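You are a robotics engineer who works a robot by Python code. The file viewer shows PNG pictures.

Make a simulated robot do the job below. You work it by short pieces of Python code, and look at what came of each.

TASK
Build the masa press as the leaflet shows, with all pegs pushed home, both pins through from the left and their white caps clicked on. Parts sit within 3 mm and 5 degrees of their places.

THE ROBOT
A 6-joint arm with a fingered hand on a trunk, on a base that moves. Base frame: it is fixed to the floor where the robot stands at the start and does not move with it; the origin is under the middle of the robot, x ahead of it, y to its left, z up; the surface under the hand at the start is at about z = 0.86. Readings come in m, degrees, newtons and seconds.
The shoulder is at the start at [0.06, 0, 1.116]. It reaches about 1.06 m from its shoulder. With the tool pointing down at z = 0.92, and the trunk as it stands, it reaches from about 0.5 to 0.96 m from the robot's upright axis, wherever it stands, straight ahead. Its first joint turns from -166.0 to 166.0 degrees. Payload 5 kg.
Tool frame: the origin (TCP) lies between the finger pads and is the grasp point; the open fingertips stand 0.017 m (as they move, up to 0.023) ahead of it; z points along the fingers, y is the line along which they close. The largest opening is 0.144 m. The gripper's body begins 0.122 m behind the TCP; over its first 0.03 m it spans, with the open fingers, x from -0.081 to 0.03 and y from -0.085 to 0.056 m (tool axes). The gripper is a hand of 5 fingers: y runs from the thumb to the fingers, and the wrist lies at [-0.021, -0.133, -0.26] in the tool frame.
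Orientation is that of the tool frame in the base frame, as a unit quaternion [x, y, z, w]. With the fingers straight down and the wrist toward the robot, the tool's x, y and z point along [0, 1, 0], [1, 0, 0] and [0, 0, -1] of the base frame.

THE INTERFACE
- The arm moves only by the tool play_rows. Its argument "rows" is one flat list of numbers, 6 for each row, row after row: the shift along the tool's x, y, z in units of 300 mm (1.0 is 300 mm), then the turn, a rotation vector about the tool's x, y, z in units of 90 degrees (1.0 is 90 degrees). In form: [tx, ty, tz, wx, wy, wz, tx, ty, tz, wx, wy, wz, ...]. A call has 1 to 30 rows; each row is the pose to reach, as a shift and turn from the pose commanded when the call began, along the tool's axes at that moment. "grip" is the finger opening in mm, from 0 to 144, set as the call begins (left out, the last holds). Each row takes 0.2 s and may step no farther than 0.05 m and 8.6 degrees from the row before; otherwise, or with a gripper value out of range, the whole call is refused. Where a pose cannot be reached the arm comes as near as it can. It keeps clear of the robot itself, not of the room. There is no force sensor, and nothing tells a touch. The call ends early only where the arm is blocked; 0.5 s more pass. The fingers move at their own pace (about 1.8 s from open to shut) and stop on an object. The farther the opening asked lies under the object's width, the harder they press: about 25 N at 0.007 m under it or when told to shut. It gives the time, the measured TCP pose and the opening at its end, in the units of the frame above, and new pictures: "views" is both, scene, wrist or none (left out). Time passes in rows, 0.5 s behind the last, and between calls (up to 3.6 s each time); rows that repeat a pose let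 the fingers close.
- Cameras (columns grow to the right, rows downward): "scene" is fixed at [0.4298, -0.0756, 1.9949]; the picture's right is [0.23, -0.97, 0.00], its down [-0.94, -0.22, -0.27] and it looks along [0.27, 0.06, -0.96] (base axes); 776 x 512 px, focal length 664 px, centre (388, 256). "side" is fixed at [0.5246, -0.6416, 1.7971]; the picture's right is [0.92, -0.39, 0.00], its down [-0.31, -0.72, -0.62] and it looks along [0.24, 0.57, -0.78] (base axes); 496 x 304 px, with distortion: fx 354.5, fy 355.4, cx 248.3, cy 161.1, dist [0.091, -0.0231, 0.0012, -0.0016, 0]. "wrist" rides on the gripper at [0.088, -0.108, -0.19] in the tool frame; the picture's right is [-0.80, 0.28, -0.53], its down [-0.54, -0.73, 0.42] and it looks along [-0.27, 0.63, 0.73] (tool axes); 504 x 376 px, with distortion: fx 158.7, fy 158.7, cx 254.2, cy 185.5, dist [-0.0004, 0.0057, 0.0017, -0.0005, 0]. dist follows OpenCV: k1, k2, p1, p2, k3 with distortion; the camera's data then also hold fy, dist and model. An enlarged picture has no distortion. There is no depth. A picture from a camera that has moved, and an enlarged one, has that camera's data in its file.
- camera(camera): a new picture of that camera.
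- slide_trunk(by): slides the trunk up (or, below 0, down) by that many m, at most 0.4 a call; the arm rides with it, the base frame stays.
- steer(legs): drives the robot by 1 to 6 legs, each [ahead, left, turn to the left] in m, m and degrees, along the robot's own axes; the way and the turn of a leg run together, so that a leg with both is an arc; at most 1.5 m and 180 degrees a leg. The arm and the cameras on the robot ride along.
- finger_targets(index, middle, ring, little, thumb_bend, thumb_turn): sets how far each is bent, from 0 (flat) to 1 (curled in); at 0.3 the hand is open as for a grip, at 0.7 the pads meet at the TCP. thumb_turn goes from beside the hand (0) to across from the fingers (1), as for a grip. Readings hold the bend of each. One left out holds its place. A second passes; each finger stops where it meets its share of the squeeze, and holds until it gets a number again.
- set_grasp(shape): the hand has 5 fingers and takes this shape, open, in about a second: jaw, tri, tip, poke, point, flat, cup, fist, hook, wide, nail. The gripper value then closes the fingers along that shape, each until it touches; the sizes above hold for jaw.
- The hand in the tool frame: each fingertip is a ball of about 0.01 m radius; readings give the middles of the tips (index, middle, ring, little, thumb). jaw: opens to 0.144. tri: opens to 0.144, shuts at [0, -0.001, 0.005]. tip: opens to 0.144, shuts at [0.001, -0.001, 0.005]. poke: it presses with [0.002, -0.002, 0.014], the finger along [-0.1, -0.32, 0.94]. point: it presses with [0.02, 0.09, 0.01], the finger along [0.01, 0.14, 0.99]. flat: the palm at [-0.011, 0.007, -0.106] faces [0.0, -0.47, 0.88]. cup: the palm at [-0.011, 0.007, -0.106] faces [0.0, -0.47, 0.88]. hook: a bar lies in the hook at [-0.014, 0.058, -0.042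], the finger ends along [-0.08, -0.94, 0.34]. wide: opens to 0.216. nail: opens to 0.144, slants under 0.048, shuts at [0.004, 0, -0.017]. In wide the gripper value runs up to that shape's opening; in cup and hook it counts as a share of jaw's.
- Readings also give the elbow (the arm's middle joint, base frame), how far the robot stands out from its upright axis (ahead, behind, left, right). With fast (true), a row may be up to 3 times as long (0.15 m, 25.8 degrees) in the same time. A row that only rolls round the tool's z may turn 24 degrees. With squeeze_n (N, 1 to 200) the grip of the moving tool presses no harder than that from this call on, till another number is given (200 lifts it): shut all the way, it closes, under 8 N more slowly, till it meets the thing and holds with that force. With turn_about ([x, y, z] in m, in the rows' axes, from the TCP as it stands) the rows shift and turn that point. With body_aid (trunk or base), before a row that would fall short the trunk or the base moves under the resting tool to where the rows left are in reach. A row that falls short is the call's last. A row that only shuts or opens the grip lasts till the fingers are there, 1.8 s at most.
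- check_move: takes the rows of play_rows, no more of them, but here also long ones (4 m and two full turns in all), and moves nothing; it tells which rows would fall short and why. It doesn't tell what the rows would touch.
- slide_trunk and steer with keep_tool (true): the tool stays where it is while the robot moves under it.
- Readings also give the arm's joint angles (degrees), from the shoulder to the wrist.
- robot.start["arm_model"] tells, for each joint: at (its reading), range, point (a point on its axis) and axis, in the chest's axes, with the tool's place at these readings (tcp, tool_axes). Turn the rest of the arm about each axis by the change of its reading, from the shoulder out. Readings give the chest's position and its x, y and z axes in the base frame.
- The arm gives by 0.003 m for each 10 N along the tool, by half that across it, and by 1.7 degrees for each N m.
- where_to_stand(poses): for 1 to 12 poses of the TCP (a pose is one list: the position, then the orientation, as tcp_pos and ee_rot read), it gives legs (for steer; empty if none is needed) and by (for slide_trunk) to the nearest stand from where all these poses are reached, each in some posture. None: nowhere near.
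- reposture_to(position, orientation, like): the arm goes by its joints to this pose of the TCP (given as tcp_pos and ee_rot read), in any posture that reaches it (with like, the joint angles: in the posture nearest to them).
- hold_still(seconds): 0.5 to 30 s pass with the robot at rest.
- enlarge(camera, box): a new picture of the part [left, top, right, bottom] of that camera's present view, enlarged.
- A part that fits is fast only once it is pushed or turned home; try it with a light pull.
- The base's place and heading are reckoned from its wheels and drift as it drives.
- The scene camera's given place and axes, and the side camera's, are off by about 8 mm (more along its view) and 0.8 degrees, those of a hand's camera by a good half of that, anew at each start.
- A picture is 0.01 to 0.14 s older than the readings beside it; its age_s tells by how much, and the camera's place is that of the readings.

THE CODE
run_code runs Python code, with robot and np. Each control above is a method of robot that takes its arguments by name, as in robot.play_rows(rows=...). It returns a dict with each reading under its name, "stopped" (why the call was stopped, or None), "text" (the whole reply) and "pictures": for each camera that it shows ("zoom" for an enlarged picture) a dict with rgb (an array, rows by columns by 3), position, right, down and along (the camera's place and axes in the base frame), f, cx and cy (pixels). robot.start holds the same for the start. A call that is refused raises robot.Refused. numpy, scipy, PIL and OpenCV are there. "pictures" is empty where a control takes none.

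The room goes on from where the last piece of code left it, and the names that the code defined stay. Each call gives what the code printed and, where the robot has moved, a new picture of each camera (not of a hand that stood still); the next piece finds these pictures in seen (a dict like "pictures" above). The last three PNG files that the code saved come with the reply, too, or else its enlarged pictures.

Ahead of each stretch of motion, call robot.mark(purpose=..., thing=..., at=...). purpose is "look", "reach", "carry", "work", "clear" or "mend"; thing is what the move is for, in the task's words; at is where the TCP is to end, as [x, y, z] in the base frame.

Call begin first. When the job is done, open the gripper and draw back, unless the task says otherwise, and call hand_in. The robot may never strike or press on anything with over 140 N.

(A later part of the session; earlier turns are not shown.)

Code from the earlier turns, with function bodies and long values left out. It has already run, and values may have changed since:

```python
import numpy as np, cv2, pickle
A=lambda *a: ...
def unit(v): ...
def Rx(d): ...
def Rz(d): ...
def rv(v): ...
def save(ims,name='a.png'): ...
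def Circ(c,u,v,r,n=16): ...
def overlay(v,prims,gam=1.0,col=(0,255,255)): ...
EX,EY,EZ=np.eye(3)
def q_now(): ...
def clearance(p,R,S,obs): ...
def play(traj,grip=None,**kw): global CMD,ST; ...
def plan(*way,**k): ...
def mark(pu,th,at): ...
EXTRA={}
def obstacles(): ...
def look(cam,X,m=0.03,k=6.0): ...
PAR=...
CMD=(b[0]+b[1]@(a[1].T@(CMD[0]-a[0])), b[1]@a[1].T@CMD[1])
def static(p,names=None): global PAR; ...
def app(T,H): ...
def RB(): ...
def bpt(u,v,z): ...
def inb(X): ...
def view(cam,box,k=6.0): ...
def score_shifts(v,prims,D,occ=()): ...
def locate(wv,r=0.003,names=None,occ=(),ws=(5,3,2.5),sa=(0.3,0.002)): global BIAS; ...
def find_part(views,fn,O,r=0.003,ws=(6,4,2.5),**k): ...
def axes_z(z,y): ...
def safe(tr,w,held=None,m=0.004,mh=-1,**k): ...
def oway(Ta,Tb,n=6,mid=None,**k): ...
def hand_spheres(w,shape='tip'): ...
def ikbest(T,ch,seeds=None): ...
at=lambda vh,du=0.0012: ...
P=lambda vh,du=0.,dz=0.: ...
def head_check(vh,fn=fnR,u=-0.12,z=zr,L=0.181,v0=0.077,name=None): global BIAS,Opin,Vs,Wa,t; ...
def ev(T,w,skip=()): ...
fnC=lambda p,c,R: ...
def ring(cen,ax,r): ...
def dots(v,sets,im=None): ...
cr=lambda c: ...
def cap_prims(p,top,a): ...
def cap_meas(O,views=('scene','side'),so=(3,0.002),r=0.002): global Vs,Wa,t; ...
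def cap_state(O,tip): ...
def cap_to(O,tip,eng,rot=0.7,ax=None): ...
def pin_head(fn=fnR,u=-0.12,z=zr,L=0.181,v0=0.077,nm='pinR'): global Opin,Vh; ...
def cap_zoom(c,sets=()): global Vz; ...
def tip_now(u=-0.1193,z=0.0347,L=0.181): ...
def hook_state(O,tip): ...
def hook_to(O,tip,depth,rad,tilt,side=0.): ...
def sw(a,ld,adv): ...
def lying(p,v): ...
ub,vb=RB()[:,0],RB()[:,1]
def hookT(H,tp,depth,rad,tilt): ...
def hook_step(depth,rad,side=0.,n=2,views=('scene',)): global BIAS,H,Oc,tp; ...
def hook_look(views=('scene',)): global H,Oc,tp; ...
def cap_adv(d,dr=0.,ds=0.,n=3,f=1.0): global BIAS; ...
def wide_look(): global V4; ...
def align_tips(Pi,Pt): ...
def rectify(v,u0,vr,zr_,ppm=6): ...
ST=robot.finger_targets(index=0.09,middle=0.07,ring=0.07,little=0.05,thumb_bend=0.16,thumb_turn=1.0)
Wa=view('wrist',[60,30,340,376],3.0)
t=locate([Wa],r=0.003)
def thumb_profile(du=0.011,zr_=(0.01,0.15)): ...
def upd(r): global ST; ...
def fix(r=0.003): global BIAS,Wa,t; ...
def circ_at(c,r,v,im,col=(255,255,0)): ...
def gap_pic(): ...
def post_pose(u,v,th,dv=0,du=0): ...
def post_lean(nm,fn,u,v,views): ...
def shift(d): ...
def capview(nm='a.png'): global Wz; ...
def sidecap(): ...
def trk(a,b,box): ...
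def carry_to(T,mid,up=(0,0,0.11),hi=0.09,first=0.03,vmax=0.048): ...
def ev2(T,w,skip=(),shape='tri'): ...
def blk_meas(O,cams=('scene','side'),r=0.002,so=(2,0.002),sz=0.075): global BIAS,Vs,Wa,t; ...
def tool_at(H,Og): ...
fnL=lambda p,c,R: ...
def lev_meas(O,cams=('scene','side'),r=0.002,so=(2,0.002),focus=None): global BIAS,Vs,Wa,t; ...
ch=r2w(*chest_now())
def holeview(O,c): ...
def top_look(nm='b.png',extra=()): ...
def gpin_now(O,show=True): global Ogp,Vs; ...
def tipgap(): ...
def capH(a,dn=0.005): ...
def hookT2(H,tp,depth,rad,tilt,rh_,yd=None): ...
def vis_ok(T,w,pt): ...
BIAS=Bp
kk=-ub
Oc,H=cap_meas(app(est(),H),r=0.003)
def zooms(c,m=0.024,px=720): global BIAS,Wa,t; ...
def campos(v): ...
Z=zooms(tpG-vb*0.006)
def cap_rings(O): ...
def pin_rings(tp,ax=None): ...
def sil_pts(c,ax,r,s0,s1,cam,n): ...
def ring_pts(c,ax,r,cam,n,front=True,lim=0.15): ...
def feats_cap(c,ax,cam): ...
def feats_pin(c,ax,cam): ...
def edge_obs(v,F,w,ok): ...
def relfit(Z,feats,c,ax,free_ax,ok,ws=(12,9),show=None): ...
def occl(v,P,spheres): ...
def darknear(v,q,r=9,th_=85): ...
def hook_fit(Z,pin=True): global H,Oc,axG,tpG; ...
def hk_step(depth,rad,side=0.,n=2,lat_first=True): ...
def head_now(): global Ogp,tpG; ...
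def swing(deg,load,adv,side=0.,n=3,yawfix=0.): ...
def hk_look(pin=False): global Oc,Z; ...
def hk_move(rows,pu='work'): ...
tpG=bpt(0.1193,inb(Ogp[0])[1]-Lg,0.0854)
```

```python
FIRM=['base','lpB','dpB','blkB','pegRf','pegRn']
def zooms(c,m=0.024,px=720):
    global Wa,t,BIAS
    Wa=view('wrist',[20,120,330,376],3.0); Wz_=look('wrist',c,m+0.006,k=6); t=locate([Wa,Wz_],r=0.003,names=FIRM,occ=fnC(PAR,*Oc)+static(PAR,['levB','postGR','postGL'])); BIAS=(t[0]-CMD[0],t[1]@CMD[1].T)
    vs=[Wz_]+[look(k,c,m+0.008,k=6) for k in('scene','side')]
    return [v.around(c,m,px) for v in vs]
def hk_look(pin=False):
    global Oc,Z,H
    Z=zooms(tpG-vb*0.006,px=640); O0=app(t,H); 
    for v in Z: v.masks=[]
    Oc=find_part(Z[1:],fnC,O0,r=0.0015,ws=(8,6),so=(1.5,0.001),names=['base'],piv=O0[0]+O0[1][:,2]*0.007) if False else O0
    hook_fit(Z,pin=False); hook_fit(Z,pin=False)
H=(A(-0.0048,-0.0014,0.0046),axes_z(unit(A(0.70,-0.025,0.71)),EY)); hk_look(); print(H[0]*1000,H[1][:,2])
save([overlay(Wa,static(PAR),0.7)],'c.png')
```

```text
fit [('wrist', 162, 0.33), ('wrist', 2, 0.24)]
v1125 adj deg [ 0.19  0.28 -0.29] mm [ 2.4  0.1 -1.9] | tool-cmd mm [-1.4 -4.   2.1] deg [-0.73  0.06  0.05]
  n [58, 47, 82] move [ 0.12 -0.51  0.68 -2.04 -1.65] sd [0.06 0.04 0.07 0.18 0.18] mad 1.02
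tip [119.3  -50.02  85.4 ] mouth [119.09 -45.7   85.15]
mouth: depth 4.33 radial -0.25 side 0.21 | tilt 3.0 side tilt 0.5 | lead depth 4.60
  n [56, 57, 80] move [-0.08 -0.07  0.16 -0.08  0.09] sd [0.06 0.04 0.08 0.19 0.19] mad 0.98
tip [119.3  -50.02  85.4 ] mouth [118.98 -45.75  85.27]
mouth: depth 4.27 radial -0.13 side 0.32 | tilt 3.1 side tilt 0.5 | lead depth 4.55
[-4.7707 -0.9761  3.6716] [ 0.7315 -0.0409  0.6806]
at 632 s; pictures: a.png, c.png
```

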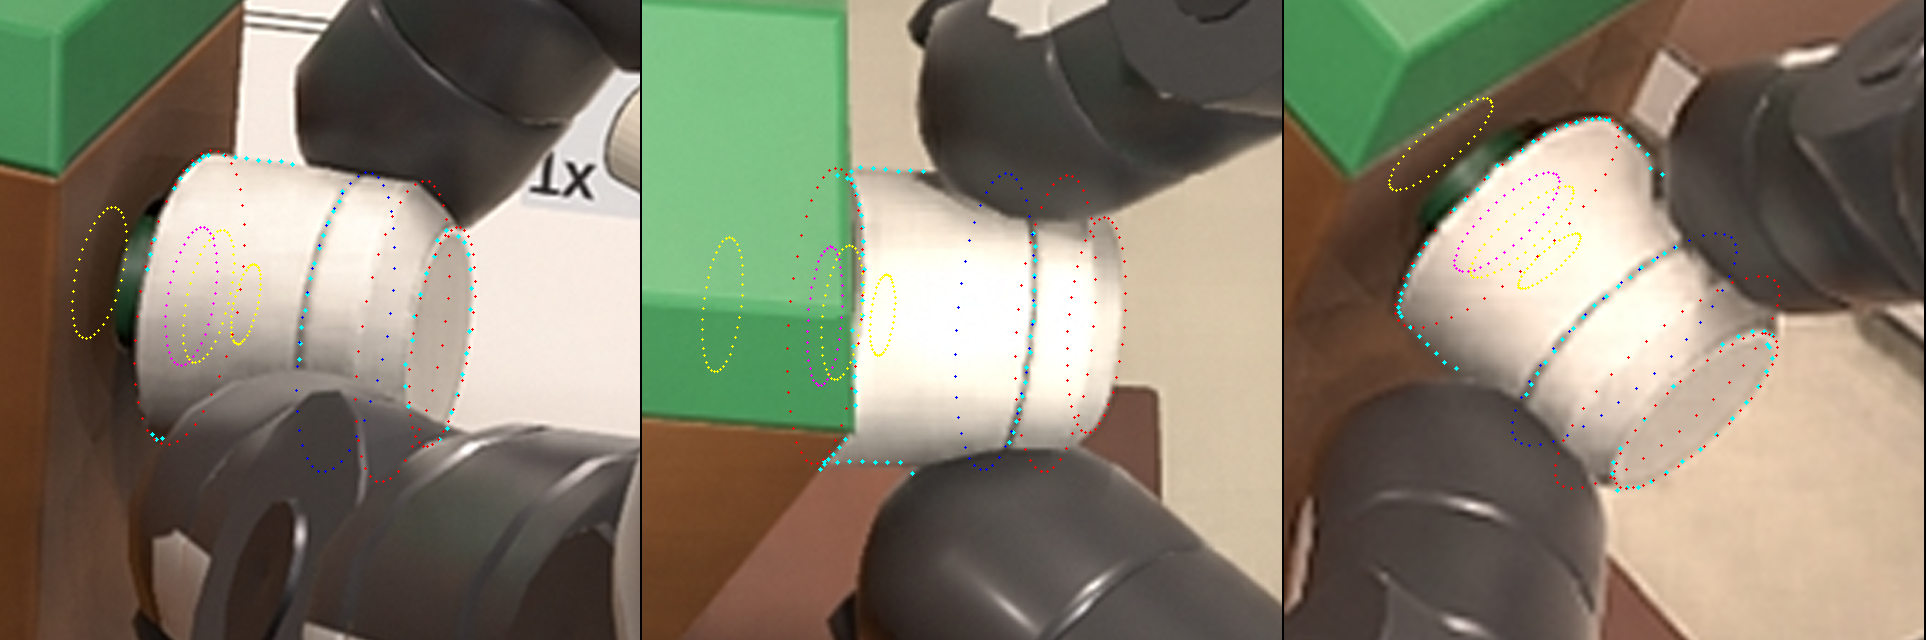

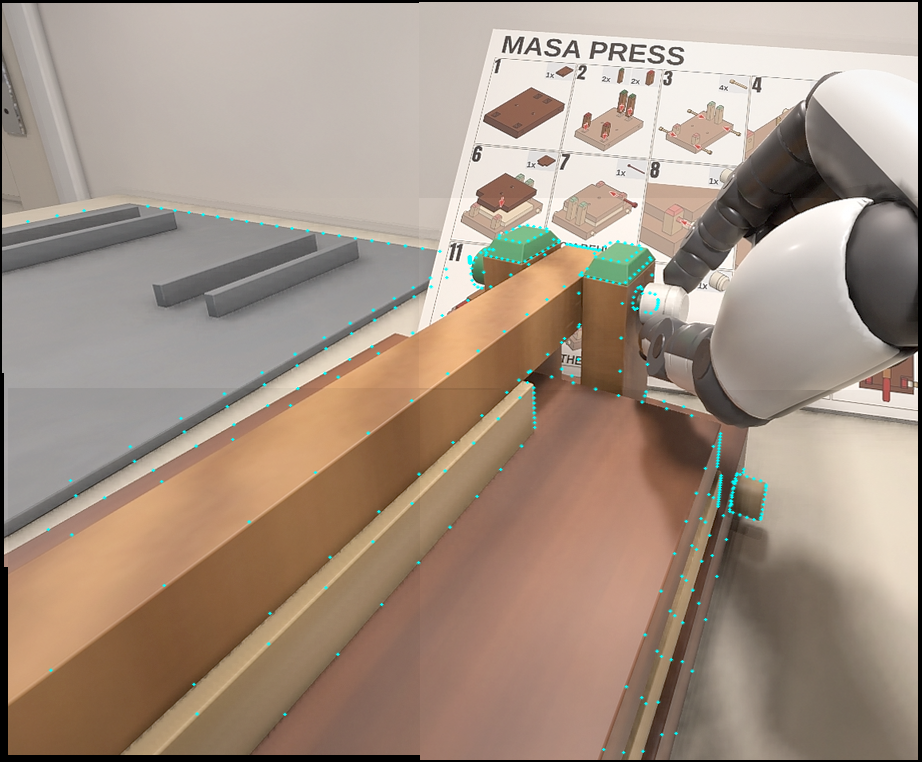

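```python
def glide(lift,side,deg,adv,n0=3,n1=2,yawfix=0.):
    m=Oc[0]+Oc[1][:,2]*0.020; p0_,R0_=CMD[0].copy(),CMD[1].copy(); way=[]
    for i in range(1,n0+n1+1):
        f=min(1,i/n0); g=max(0,(i-n0)/max(n1,1)); M=rv(ub*np.radians(deg*f))@rv(EZ*np.radians(yawfix*f)); way.append((M@(p0_-m)+m+EZ*lift*f+kk*side*f+vb*adv*g,M@R0_))
    mark('work','white cap',way[-1][0]); play(way); head_now(); hk_look()
glide(0.0009,-0.0004,3.0,0.002,n0=3,n1=2)
```

```text
t 633.1 tcp [ 0.9521 -0.3295  0.9925] err mm [-2.6 -4.   2.9] deg [-0.43  0.35  0.01] w 0.0171 tips [0.0004, 0.0159, 0.0061] [-0.0002, -0.0214, 0.0042] q [  32.   49.   84.   70.   86. -122.] chest z 1.1155
fit [('scene', 97, 0.56)]
part d: deg [-0.02 -0.   -0.01] mm [0.2 0.2 0. ] sd [0.1 0.1 0.1] [0.16 0.1  0.27]
HEAD v 57.91 tip v -48.09
fit [('wrist', 167, 0.37), ('wrist', 2, 1.07)]
v1132 adj deg [0.15 0.14 0.03] mm [0.7 0.6 0.9] | tool-cmd mm [-0.7 -3.4  3.1] deg [-0.58  0.19  0.08]
  n [53, 49, 83] move [-0.36 -0.04 -0.37  0.25  0.13] sd [0.08 0.04 0.07 0.23 0.21] mad 1.27
tip [119.3  -48.09  85.4 ] mouth [119.87 -43.12  86.95]
mouth: depth 4.97 radial 1.55 side -0.58 | tilt 0.1 side tilt 0.3 | lead depth 4.97
  n [52, 49, 84] move [ 0.04  0.01  0.01 -0.1   0.1 ] sd [0.08 0.04 0.07 0.23 0.2 ] mad 1.35
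tip [119.3  -48.09  85.4 ] mouth [119.88 -43.12  86.93]
mouth: depth 4.97 radial 1.53 side -0.58 | tilt 0.2 side tilt 0.4 | lead depth 4.98
at 633 s; pictures: scene, wrist, side, b.png, a.png
```

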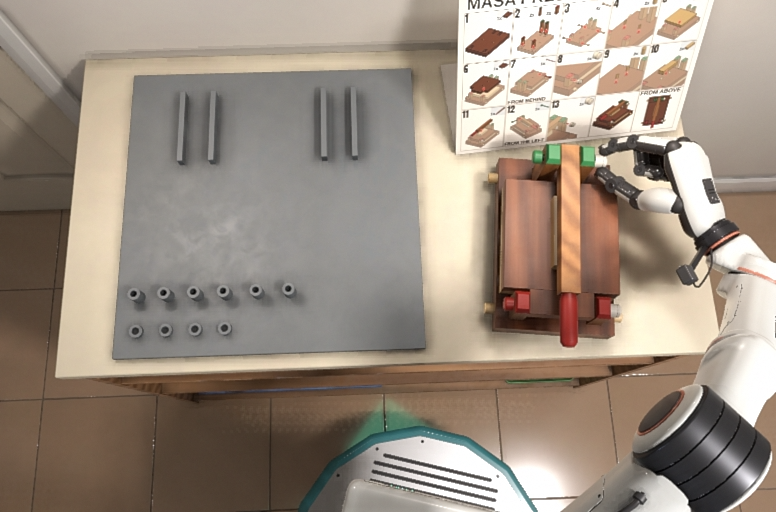

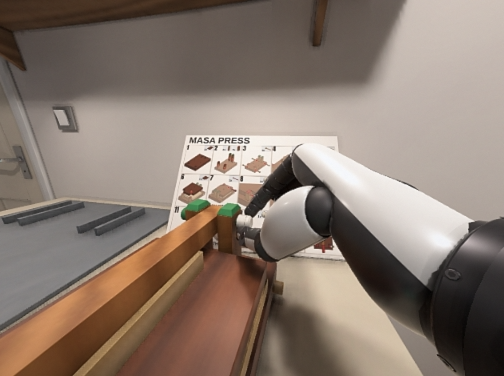

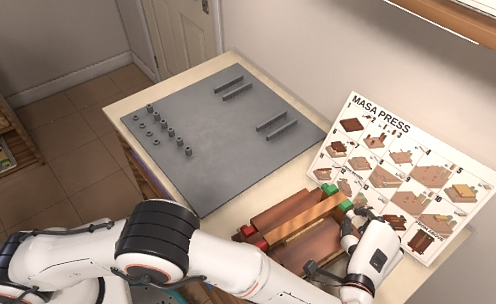

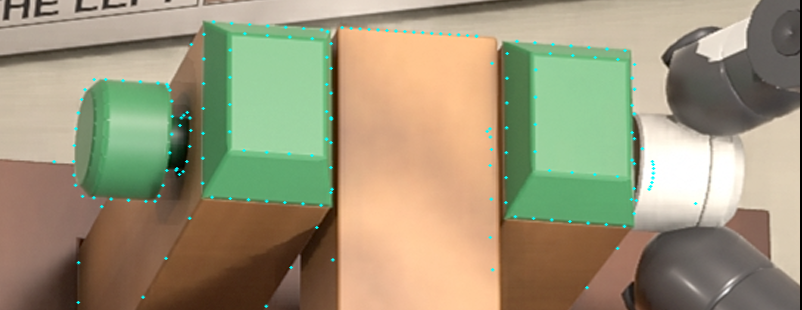

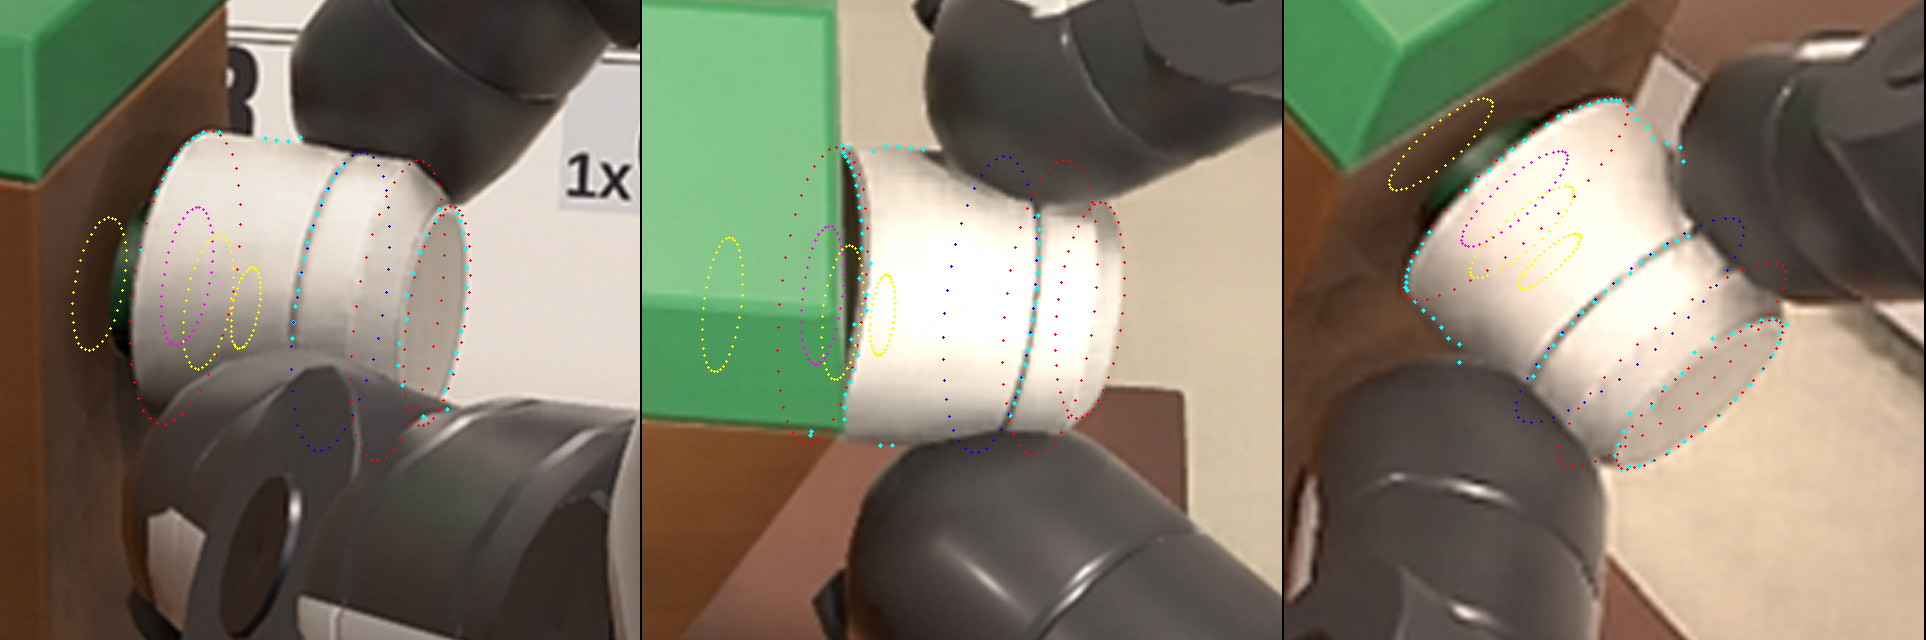

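```python
glide(-0.0006,0.0,0.0,0.0030,n0=2,n1=3)
```

```text
t 634.4 tcp [ 0.952  -0.326   0.9931] err mm [-2.2 -3.4  4.1] deg [-0.43  0.35  0.01] w 0.0165 tips [0.0012, 0.0155, 0.0046] [0.0006, -0.0206, 0.0036] q [  32.   49.   85.   71.   86. -122.] chest z 1.1156
fit [('scene', 98, 0.6)]
part d: deg [-0.02 -0.   -0.01] mm [ 0.1  0.1 -0. ] sd [0.1 0.1 0.1] [0.16 0.1  0.27]
HEAD v 58.03 tip v -47.97
fit [('wrist', 160, 0.33), ('wrist', 2, 1.2)]
v1139 adj deg [-0.01  0.02 -0.06] mm [-0.1 -0.4  0.3] | tool-cmd mm [-0.8 -3.8  3.3] deg [-0.59  0.21  0.01]
  n [61, 42, 84] move [-0.6   0.51 -0.12  1.7  -1.73] sd [0.06 0.03 0.07 0.18 0.19] mad 0.87
tip [119.3  -47.97  85.4 ] mouth [119.87 -39.88  87.08]
mouth: depth 8.10 radial 1.68 side -0.57 | tilt -1.5 side tilt -1.4 | lead depth 7.96
  n [62, 41, 85] move [ 0.01  0.   -0.01 -0.02  0.03] sd [0.06 0.04 0.07 0.18 0.19] mad 0.9
tip [119.3  -47.97  85.4 ] mouth [119.87 -39.88  87.05]
mouth: depth 8.10 radial 1.65 side -0.57 | tilt -1.5 side tilt -1.3 | lead depth 7.96
at 634 s; pictures: scene, wrist, side, b.png, a.png
```

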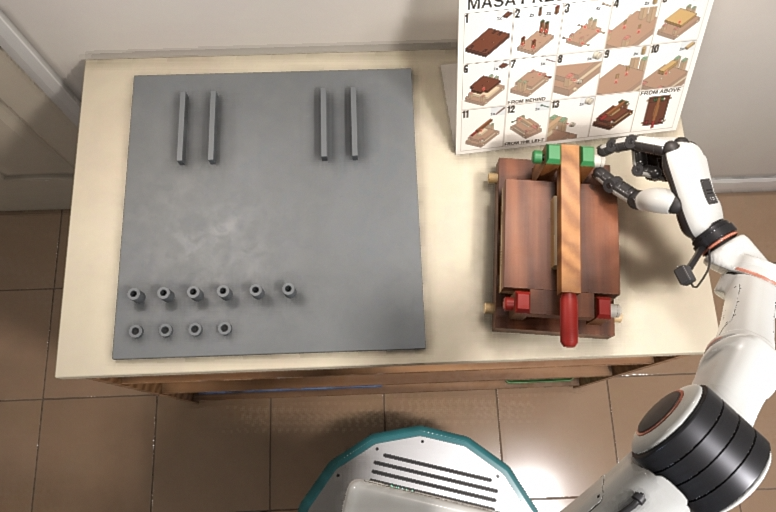

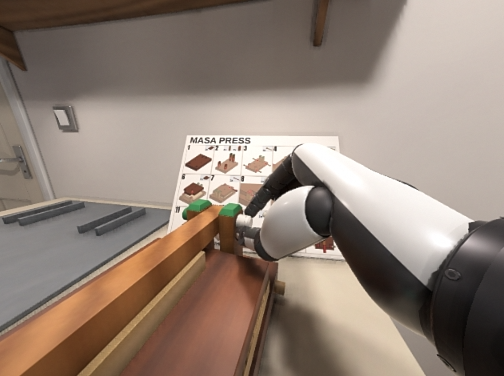

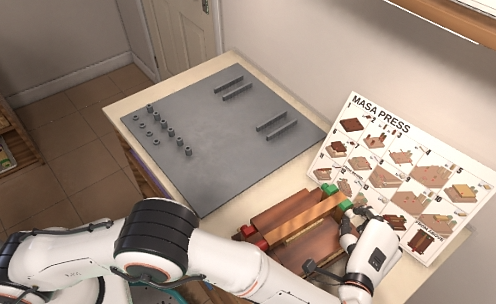

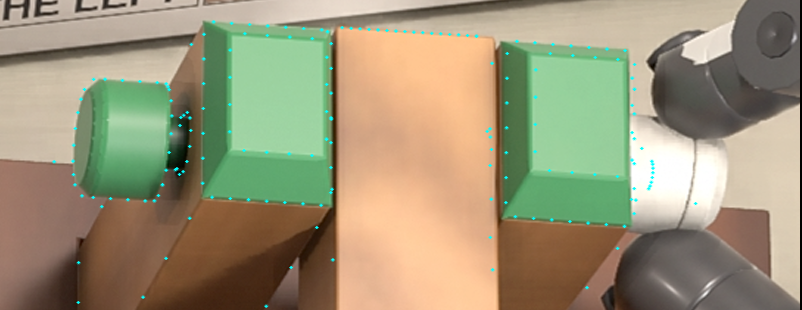

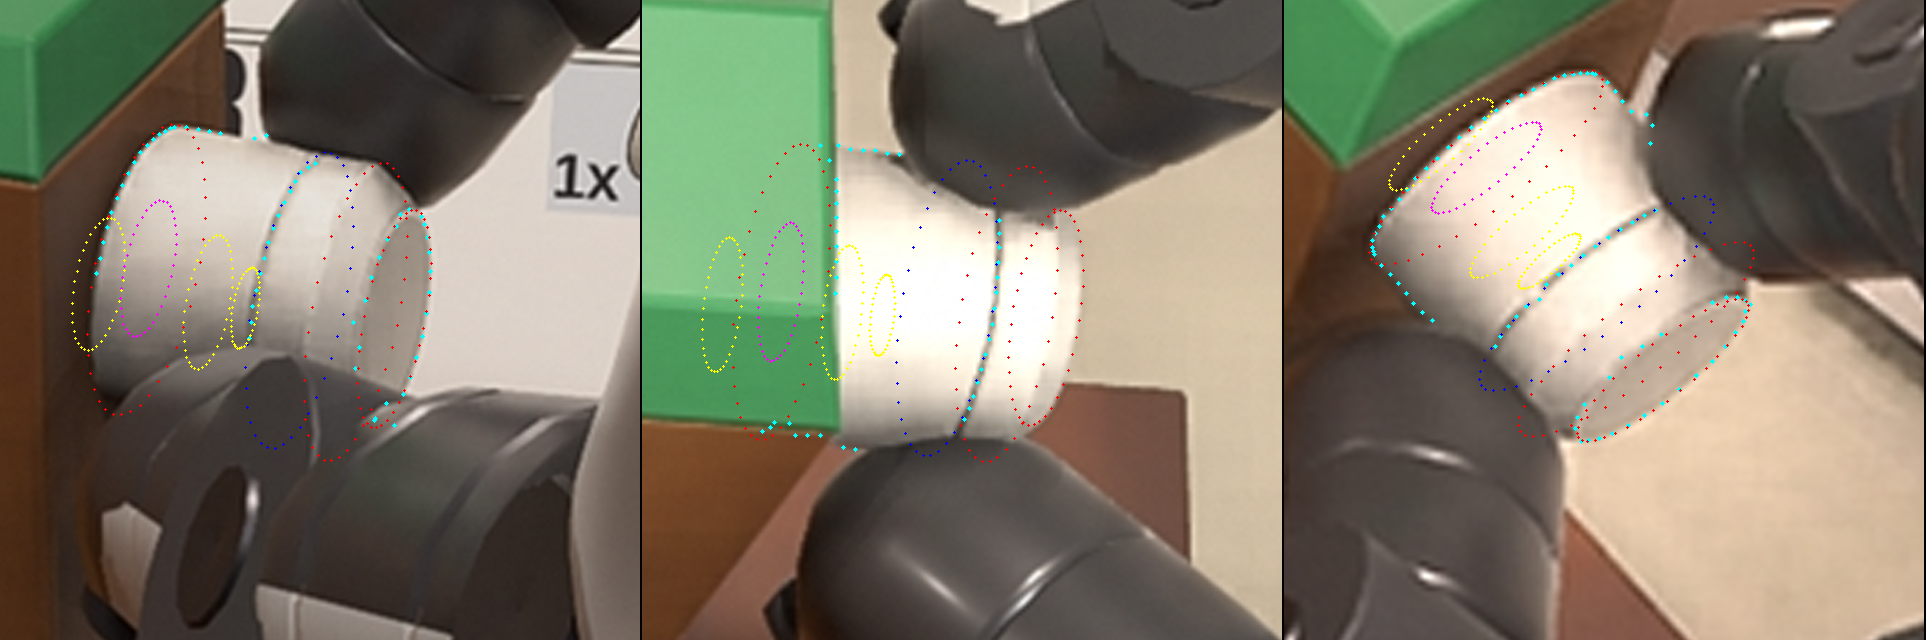

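```python
T=shift(-EZ*0.0007-vb*0.0003); mark('clear','white cap',T[0])
play([T]*3,grip=0,squeeze_n=1.5); head_now(); hk_look()
play([CMD]*2,grip=30); head_now()
Z=zooms(tpG-vb*0.006,px=640); hook_fit(Z,pin=False); hook_fit(Z,pin=False)
```

```text
t 635.5 tcp [ 0.9525 -0.3267  0.992 ] err mm [-1.7 -3.8  3.7] deg [-0.43  0.35  0.01] w 0.0186 tips [0.0007, 0.0172, 0.0056] [-0.0002, -0.0227, 0.0042] q [  32.   49.   85.   71.   86. -122.] chest z 1.1156
fit [('scene', 98, 0.52)]
part d: deg [-0.01 -0.   -0.  ] mm [-0.   0.2 -0.1] sd [0.1 0.1 0.1] [0.16 0.09 0.27]
HEAD v 57.85 tip v -48.15
fit [('wrist', 164, 0.36), ('wrist', 2, 1.19)]
v1146 adj deg [-0.02 -0.02  0.05] mm [-0.4  0.1 -0.1] | tool-cmd mm [-1.2 -3.7  3.2] deg [-0.61  0.19  0.07]
  n [61, 40, 91] move [ 0.52 -0.45 -0.22  0.24  0.85] sd [0.06 0.04 0.07 0.2  0.21] mad 1.06
tip [119.3  -48.15  85.4 ] mouth [119.95 -40.55  85.73]
mouth: depth 7.60 radial 0.33 side -0.65 | tilt -0.6 side tilt -1.5 | lead depth 7.55
  n [61, 40, 92] move [ 0.01 -0.    0.01  0.04 -0.01] sd [0.06 0.04 0.07 0.2  0.21] mad 1.01
tip [119.3  -48.15  85.4 ] mouth [119.97 -40.55  85.75]
mouth: depth 7.60 radial 0.35 side -0.67 | tilt -0.6 side tilt -1.6 | lead depth 7.54
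t 637.0 tcp [ 0.9525 -0.3268  0.992 ] err mm [-1.7 -3.9  3.7] deg [-0.43  0.35  0.01] w 0.032 tips [0.0002, 0.0262, 0.0059] [0.0001, -0.0257, 0.004] q [  32.   49.   85.   71.   86. -122.] chest z 1.1156
fit [('scene', 98, 0.49)]
part d: deg [-0.01 -0.   -0.01] mm [-0.   0.1 -0. ] sd [0.1 0.1 0.1] [0.16 0.09 0.27]
HEAD v 57.74 tip v -48.26
fit [('wrist', 162, 0.32), ('wrist', 2, 1.37)]
v1153 adj deg [-0.03  0.09  0.05] mm [ 0.1  0.1 -0.1] | tool-cmd mm [-1.1 -3.6  3.2] deg [-0.65  0.27  0.12]
  n [16, 20, 25] move [ 0.32 -1.03  0.62  4.85  3.25] sd [0.16 0.12 0.17 0.56 0.66] mad 1.78
tip [119.3  -48.26  85.4 ] mouth [121.8  -41.75  85.24]
mouth: depth 6.51 radial -0.16 side -2.50 | tilt 2.6 side tilt -6.4 | lead depth 6.74
  n [14, 25, 27] move [ 0.3  -0.47  1.66 -0.45  2.34] sd [0.13 0.12 0.22 0.52 0.78] mad 1.45
tip [119.3  -48.26  85.4 ] mouth [121.86 -42.3   86.08]
mouth: depth 5.96 radial 0.68 side -2.56 | tilt 5.0 side tilt -5.9 | lead depth 6.40
at 637 s; pictures: scene, wrist, side, b.png, a.png
```

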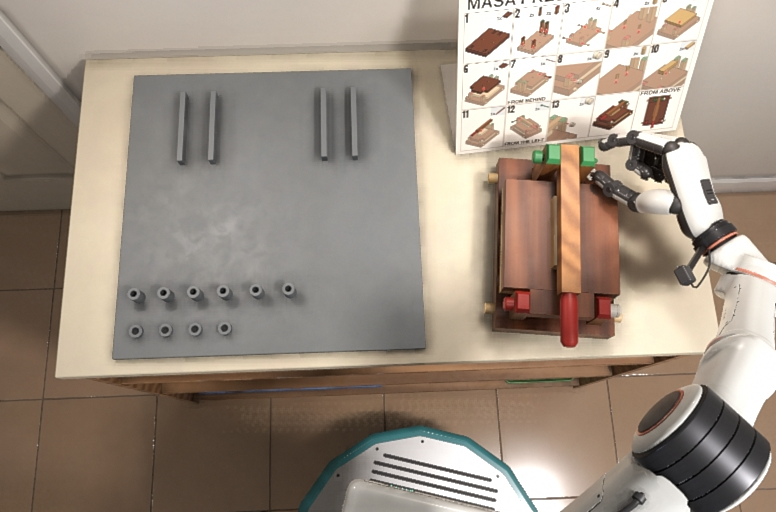

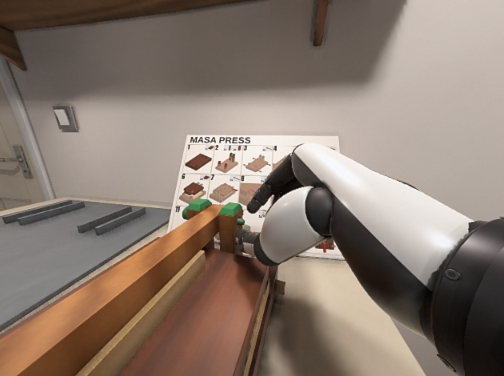

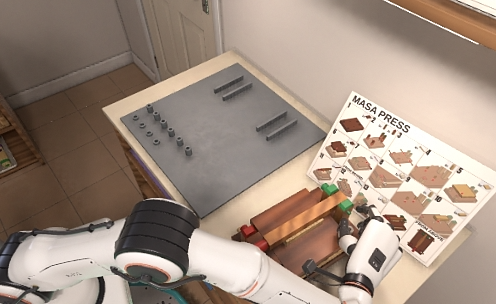

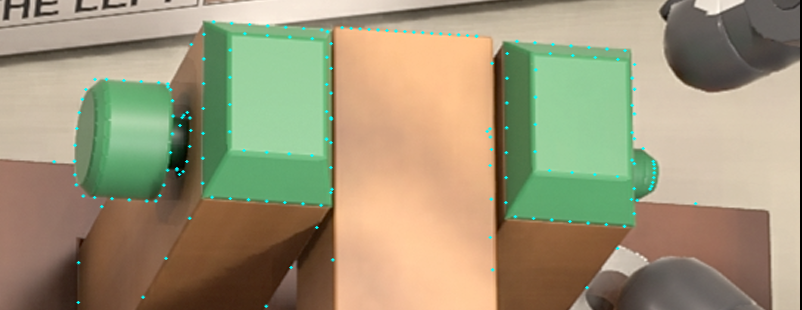

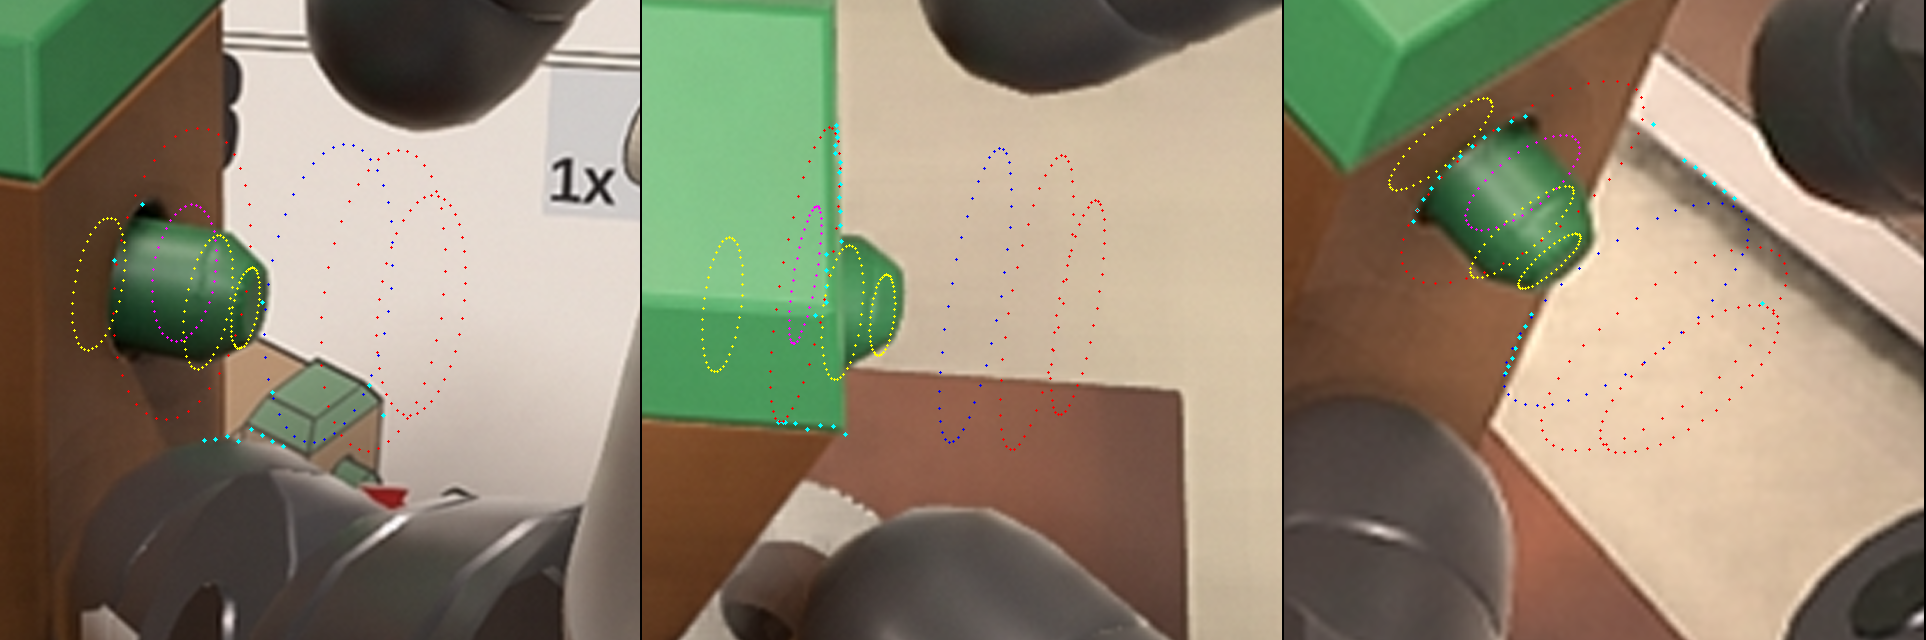

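```python
c=bpt(0.115,-0.06,0.015); vs=[look(k,c,0.06,k=6) for k in('scene','side','wrist')]
save([overlay(v.around(c,0.055,640),static(PAR),0.6) for v in vs],'a.png')
```

```text
at 637 s; pictures: a.png
```

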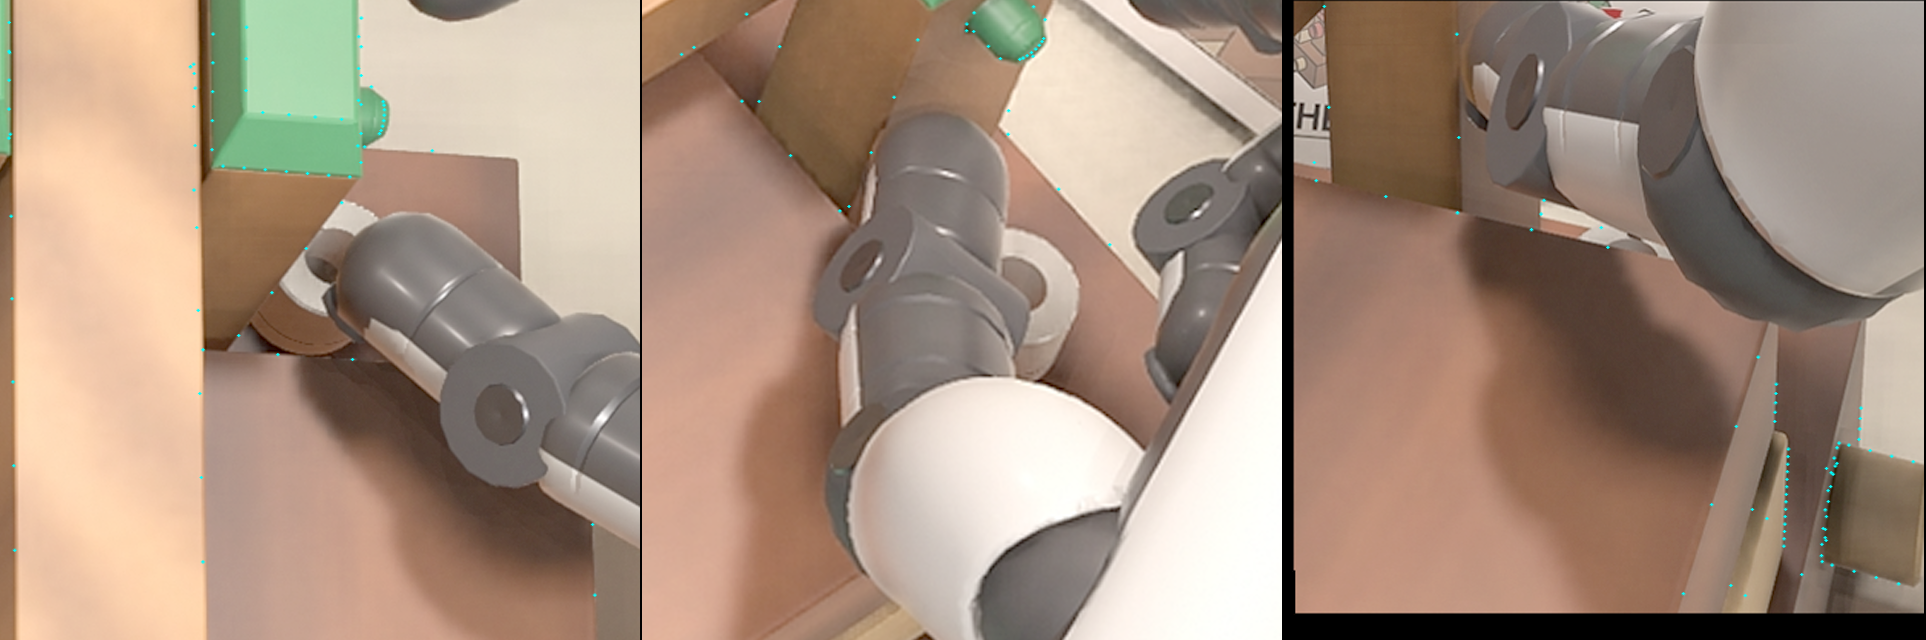

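```python
vs=[look(k,c,0.04,k=6) for k in('scene','side')]
best=None
a_=np.arange(-0.008,0.0081,0.0005); D=np.array([ub*x+vb*y for x in a_ for y in a_])
O0=(bpt(0.120,-0.055,0),axes_z(EZ,EY))
top=lambda c:[Circ(c+EZ*0.02,EX,EY,0.011,40),Circ(c+EZ*0.02,EX,EY,0.0052,20)]
for v in vs: v.masks=[]
sc=sum(score_shifts(v,top(O0[0]),D) for v in vs); Of=(O0[0]+D[sc.argmax()],O0[1]); print(inb(Of[0])*1000)
def capup_show(O,vs,nm='a.png',m=0.025):
    sets=[(ring(O[0]+O[1][:,2]*s,O[1][:,2],r),(255,0,0)) for s,r in((0.020,0.011),(0.020,0.00515),(0.020,0.0058),(0.003,0.011))]
    save([dots(v.around(O[0]+EZ*0.012,m,640),sets,(255*(v.around(O[0]+EZ*0.012,m,640).rgb/255.)**0.7).astype(np.uint8)) for v in vs],nm)
capup_show(Of,vs)
```

```text
[125.0013 -61.499    0.    ]
at 637 s; pictures: a.png
```

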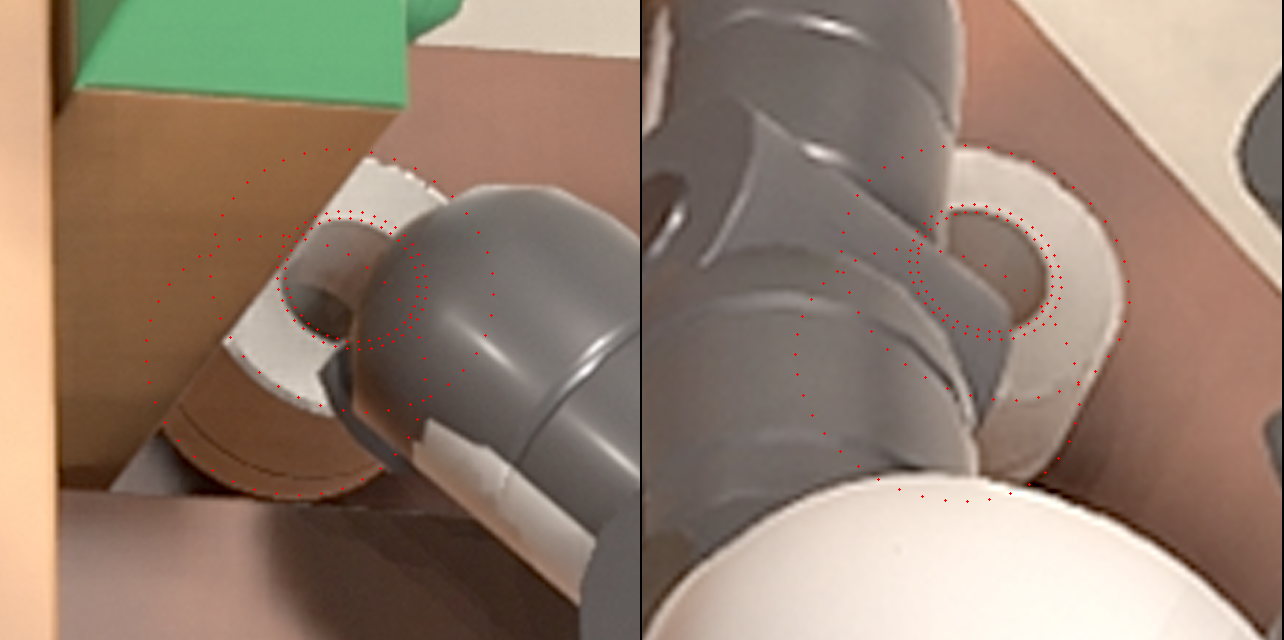

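```python
Of=(bpt(0.1247,-0.0612,0),axes_z(EZ,EY))
def nookT(al,psi,beta=0,zc=0.0115,c=None,dy=0.0):
    c=Of[0] if c is None else c
    h=RB()@Rz(psi)@A(0,-1,0); z=-h*np.sin(np.radians(al))-EZ*np.cos(np.radians(al)); y=RB()@Rz(psi)@EX; R=np.stack([np.cross(y,z),y,z],1)@Rx(beta)
    return c+EZ*zc-R[:,2]*0.008+R[:,1]*(0.0007+dy),R
obs=obstacles(); res_=[]
for al in(35,45,55,62):
    for psi in(0,15,25,35,45):
        for beta in(-10,0,10):
            T=nookT(al,psi,beta); S=hand_spheres(0.028,'tip'); cl=clearance(T[0],T[1],S,obs); k=min((k for k in cl if k!='base'),key=cl.get); res_.append((cl[k],al,psi,beta,k,cl['base']))
for r_ in sorted(res_,reverse=True)[:22]:
    T=nookT(*r_[1:4]); print('%.1f'%(r_[0]*1000),r_[1:5],'base %.1f'%(r_[5]*1000),ev(T,0.028)[:45])
```

```text
3.0 (62, 25, 10, 'postGR') base 2.0 no ik
3.0 (45, 25, 10, 'postGR') base 1.5 no ik
3.0 (55, 25, 10, 'postGR') base 1.8 no ik
2.5 (62, 35, 0, 'postGR') base 3.6 no ik
2.3 (35, 25, 10, 'dpB') base 1.2 no ik
2.2 (55, 35, 0, 'postGR') base 4.0 no ik
2.0 (62, 45, -10, 'postGR') base 1.6 no ik
1.7 (45, 35, 0, 'postGR') base 4.5 no ik
1.4 (55, 45, -10, 'postGR') base 1.6 no ik
1.2 (35, 35, 0, 'postGR') base 4.7 no ik
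0.9 (62, 35, -10, 'dpB') base 1.6 no ik
0.8 (62, 15, 10, 'dpB') base 2.0 no ik
0.6 (62, 25, 0, 'dpB') base 3.6 no ik
0.5 (45, 45, -10, 'postGR') base 1.6 no ik
0.0 (55, 15, 10, 'dpB') base 1.8 no ik
-0.2 (55, 35, -10, 'dpB') base 1.6 no ik
-0.4 (55, 25, 0, 'dpB') base 4.0 no ik
-0.6 (35, 45, -10, 'postGR') base 1.6 no ik
-1.1 (35, 35, 10, 'postGR') base 1.2 no ik
-1.2 (62, 35, 10, 'postGR') base 2.0 no ik
-1.2 (45, 35, 10, 'postGR') base 1.5 no ik
-1.2 (55, 35, 10, 'postGR') base 1.8 no ik
at 637 s; pictures: none, as the robot has not moved
```

```python
def hand_true(w):
    S=np.array(hand_spheres(w,'tip')); T_=S[(S[:,2]>0.002)]
    ex=[np.r_[s[:3]+A(0,-np.sign(s[1])*(0.002 if s[1]>0 else 0.0012),0.0033),0.0085] for s in T_]
    return np.vstack([S,ex])
def nookT(al,psi,beta=0,zlow=0.0105,c=None,dy=0.0):
    c=Of[0] if c is None else c
    h=RB()@Rz(psi)@A(0,-1,0); z=-h*np.sin(np.radians(al))-EZ*np.cos(np.radians(al)); y=RB()@Rz(psi)@EX; R=np.stack([np.cross(y,z),y,z],1)@Rx(beta)
    return c+EZ*(zlow+abs(R[2,1])*0.020)-R[:,2]*0.008+R[:,1]*(0.0007+dy),R
def scan(c,als,psis,betas,n=12,w=0.028,dy=0.0015):
    out=[]; S=hand_true(w)
    for al in als:
        for psi in psis:
            for beta in betas:
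                T=nookT(al,psi,beta,c=c,dy=dy); cl=clearance(T[0],T[1],S,obs); k=min((k for k in cl if k!='base'),key=cl.get); out.append((cl[k],al,psi,beta,k,cl['base']))
    m=0
    for r_ in sorted(out,reverse=True):
        T=nookT(*r_[1:4],c=c,dy=dy); b=ikbest(T,ch,[q_now(),A(10,50,60,10,80,-50)])
        if b is None or b[0]<15: continue
        print('%.1f'%(r_[0]*1000),r_[1:5],'base %.1f'%(r_[5]*1000),'dz %.0f'%(T[1][2,1]*40),'m%d'%b[0],np.round(b[1])); m+=1
        if m>=n: break
scan(Of[0],(0,10,20,30,40,50),(-30,-20,-10,0,10,20,30),(0,8,15,22),n=14)
```

```text
4.0 (10, 20, 22, 'dpB') base 0.4 dz -15 m30 [ 14.  66.  32. -10.  93. -73.]
2.5 (10, 10, 22, 'dpB') base 0.4 dz -15 m38 [ 15.  61.  41.  -7.  85. -61.]
2.4 (0, 20, 22, 'dpB') base 0.1 dz -15 m49 [ 11.  55.  51. -10.  74. -65.]
2.0 (20, 20, 15, 'dpB') base 1.0 dz -10 m24 [ 19.  71.  26.  -1.  99. -78.]
1.7 (0, 30, 22, 'postGR') base 0.1 dz -15 m46 [ 11.  56.  49.  -9.  78. -76.]
1.6 (0, 10, 22, 'dpB') base 0.1 dz -15 m51 [ 11.  53.  53. -11.  71. -53.]
1.3 (10, 30, 15, 'postGR') base 0.8 dz -10 m38 [ 16.  62.  40.  -1.  88. -85.]
1.3 (20, 0, 22, 'dpB') base 0.6 dz -14 m34 [ 18.  65.  37.  -1.  89. -57.]
1.3 (10, 0, 22, 'dpB') base 0.4 dz -15 m45 [ 15.  57.  48.  -6.  78. -50.]
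1.3 (0, 0, 22, 'dpB') base 0.1 dz -15 m53 [ 11.  52.  55. -13.  69. -41.]
1.3 (10, -30, 22, 'dpB') base 0.4 dz -15 m61 [ 14.  48.  63.  -7.  62. -13.]
0.8 (20, 30, 8, 'dpB') base 1.5 dz -5 m26 [ 20.  71.  28.   4. 100. -89.]
0.7 (10, -10, 22, 'dpB') base 0.4 dz -15 m51 [ 15.  54.  53.  -5.  72. -38.]
0.7 (10, -20, 22, 'dpB') base 0.4 dz -15 m56 [ 15.  51.  59.  -5.  66. -26.]
at 637 s; pictures: none, as the robot has not moved
```

```python
for cu,cv in((0.128,-0.085),(0.134,-0.082),(0.138,-0.078),(0.136,-0.086)):
    print(cu,cv); scan(bpt(cu,cv,0),(35,45,52),(-20,-10,0,10),(0,6),n=4,w=0.030)
```

```text
0.128 -0.085
1.5 (35, 10, 6, 'dpB') base 1.9 dz -3 m29 [ 26.  72.  31.  18.  95. -74.]
0.5 (45, 10, 0, 'lpB') base 2.5 dz 0 m29 [ 29.  76.  31.  27.  98. -76.]
-0.5 (35, 10, 0, 'dpB') base 2.3 dz 0 m45 [ 27.  64.  47.  28.  85. -78.]
-0.5 (52, 0, 6, 'dpB') base 2.3 dz -3 m29 [ 30.  77.  31.  29.  98. -68.]
0.134 -0.082
6.0 (35, 10, 6, 'dpB') base 2.4 dz -3 m26 [ 26.  74.  28.  17.  96. -73.]
4.7 (45, 10, 0, 'dpB') base 2.5 dz 0 m26 [ 29.  77.  29.  26.  98. -75.]
3.7 (52, 0, 6, 'dpB') base 3.0 dz -3 m26 [ 30.  78.  28.  29.  99. -67.]
3.2 (35, 10, 0, 'dpB') base 2.6 dz 0 m43 [ 27.  65.  46.  28.  85. -77.]
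0.138 -0.078
8.4 (35, 10, 6, 'dpB') base 4.1 dz -3 m25 [ 25.  74.  27.  17.  96. -72.]
6.9 (45, 10, 0, 'dpB') base 2.5 dz 0 m25 [ 28.  77.  28.  27.  98. -74.]
5.9 (52, 0, 6, 'dpB') base 4.9 dz -3 m25 [ 29.  79.  28.  29.  99. -67.]
4.8 (45, 0, 6, 'dpB') base 4.8 dz -3 m36 [ 28.  71.  39.  28.  90. -68.]
0.136 -0.086
9.5 (35, 10, 6, 'dpB') base 3.1 dz -3 m21 [ 26.  76.  23.  16.  99. -73.]
8.0 (45, 10, 0, 'lpB') base 2.5 dz 0 m21 [ 29.  80.  24.  25. 100. -74.]
7.3 (52, 0, 6, 'lpB') base 3.8 dz -3 m21 [ 30.  81.  24.  28. 101. -66.]
6.6 (35, 10, 0, 'dpB') base 2.6 dz 0 m41 [ 27.  66.  44.  27.  86. -77.]
at 637 s; pictures: none, as the robot has not moved
```

```python
EXTRA.pop('capG',None)
cT=bpt(0.138,-0.083,0); Tpk=nookT(42,7,0,c=cT,dy=0.001); print(ev(Tpk,0.030)); S=hand_true(0.030); cl=clearance(*Tpk,S,obs); print({k:round(v*1000,1) for k,v in cl.items() if v<0.02})
Rn=Tpk[1]; thb=lambda:A(ST['fingertips'][4])+A(0,0.0012,0.0033)
Th=(Of[0]+EZ*0.034-Rn@thb(),Rn); Bp=(A(-0.001,-0.0036,0.0028),rv(np.radians(A(-0.65,0.25,0.1))))
Tc=(Th[0]-Bp[0],Bp[1].T@Th[1])
way=oway(shift(-vb*0.012+ub*0.004+EZ*0.003),(Tc[0]-vb*0.012+EZ*0.02,Tc[1]),n=4,qb=A(28,68,40,28,88,-74))+[Tc]
tr=plan(*way,vmax=0.02,wmax=6,blend=0.008,acc=0.008); r=safe(tr,0.032,m=0.002)
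print([round(min(clearance(p+Bp[0],R,hand_true(0.032),obs).values())*1000) for p,R in tr])
```

```text
m38 [ 28  69  42  30  89 -75] ok hand base 3 arm levB 146
{'base': 2.5, 'pegRf': 13.1, 'lpB': 7.0, 'dpB': 6.5}
rows 10 | hand [('postGR', 5, 0), ('pinG', 11, 0), ('dpB', 11, 9), ('base', 24, 9)] | held [] | ik bad [] | q end [ 26.  65.  46.  33.  86. -73.] max dq [1. 3. 7. 7. 1. 8.] min|q5| 86.0
[12, 15, 16, 16, 16, 17, 19, 18, 14, 11]
at 637 s; pictures: none, as the robot has not moved
```

```python
mark('mend','white cap',Tc[0]); play(tr,squeeze_n=200); BIAS=Bp
def fix2():
    global Wa,t,BIAS
    Wa=view('wrist',[20,60,330,376],3.0); t=locate([Wa],r=0.004); BIAS=(t[0]-CMD[0],t[1]@CMD[1].T); print('thumb ball',np.round(inb(t[0]+t[1]@thb())*1000,1),'bias',(BIAS[0]*1000).round(1))
def capup_meas(O,r=0.003,cams=('wrist','scene','side')):
    global Vu
    Vu=[look(k,O[0]+EZ*0.012,0.035,k=6) for k in cams]
    if 'wrist' in cams: locate([Wa,Vu[0]],r=0.001)
    a_=np.arange(-r,r+1e-5,0.0004); D=np.array([ub*x+vb*y for x in a_ for y in a_]); occ=static(PAR)
    sc=sum(score_shifts(v,fnC(PAR,*O)+top(O[0])[1:],D,occ) for v in Vu); O=(O[0]+D[sc.argmax()],O[1]); print('cap',np.round(inb(O[0])*1000,1)); capup_show(O,Vu); return O
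fix2(); Of=capup_meas(Of)
```

```text
t 639.5 tcp [ 0.9844 -0.3253  0.9386] err mm [-2.  -4.1  2.3] deg [-0.46  0.32  0.08] w 0.032 tips [0.0002, 0.0262, 0.0059] [0.0001, -0.0257, 0.004] q [ 26.  65.  46.  32.  87. -73.] chest z 1.1156
fit [('wrist', 355, 0.46)]
v1162 adj deg [0.3  0.12 0.14] mm [0.  0.3 0.6] | tool-cmd mm [-1.  -3.3  3.4] deg [-0.35  0.37  0.24]
thumb ball [124.8 -60.9  34.6] bias [-1.  -3.3  3.4]
fit [('wrist', 353, 0.49), ('wrist', 48, 0.59)]
v1162 adj deg [0.29 0.03 0.07] mm [0.  0.1 0.8] | tool-cmd mm [-1.  -3.5  3.6] deg [-0.36  0.28  0.17]
cap [124.1 -61.4   0. ]
at 639 s; pictures: scene, wrist, side, a.png
```

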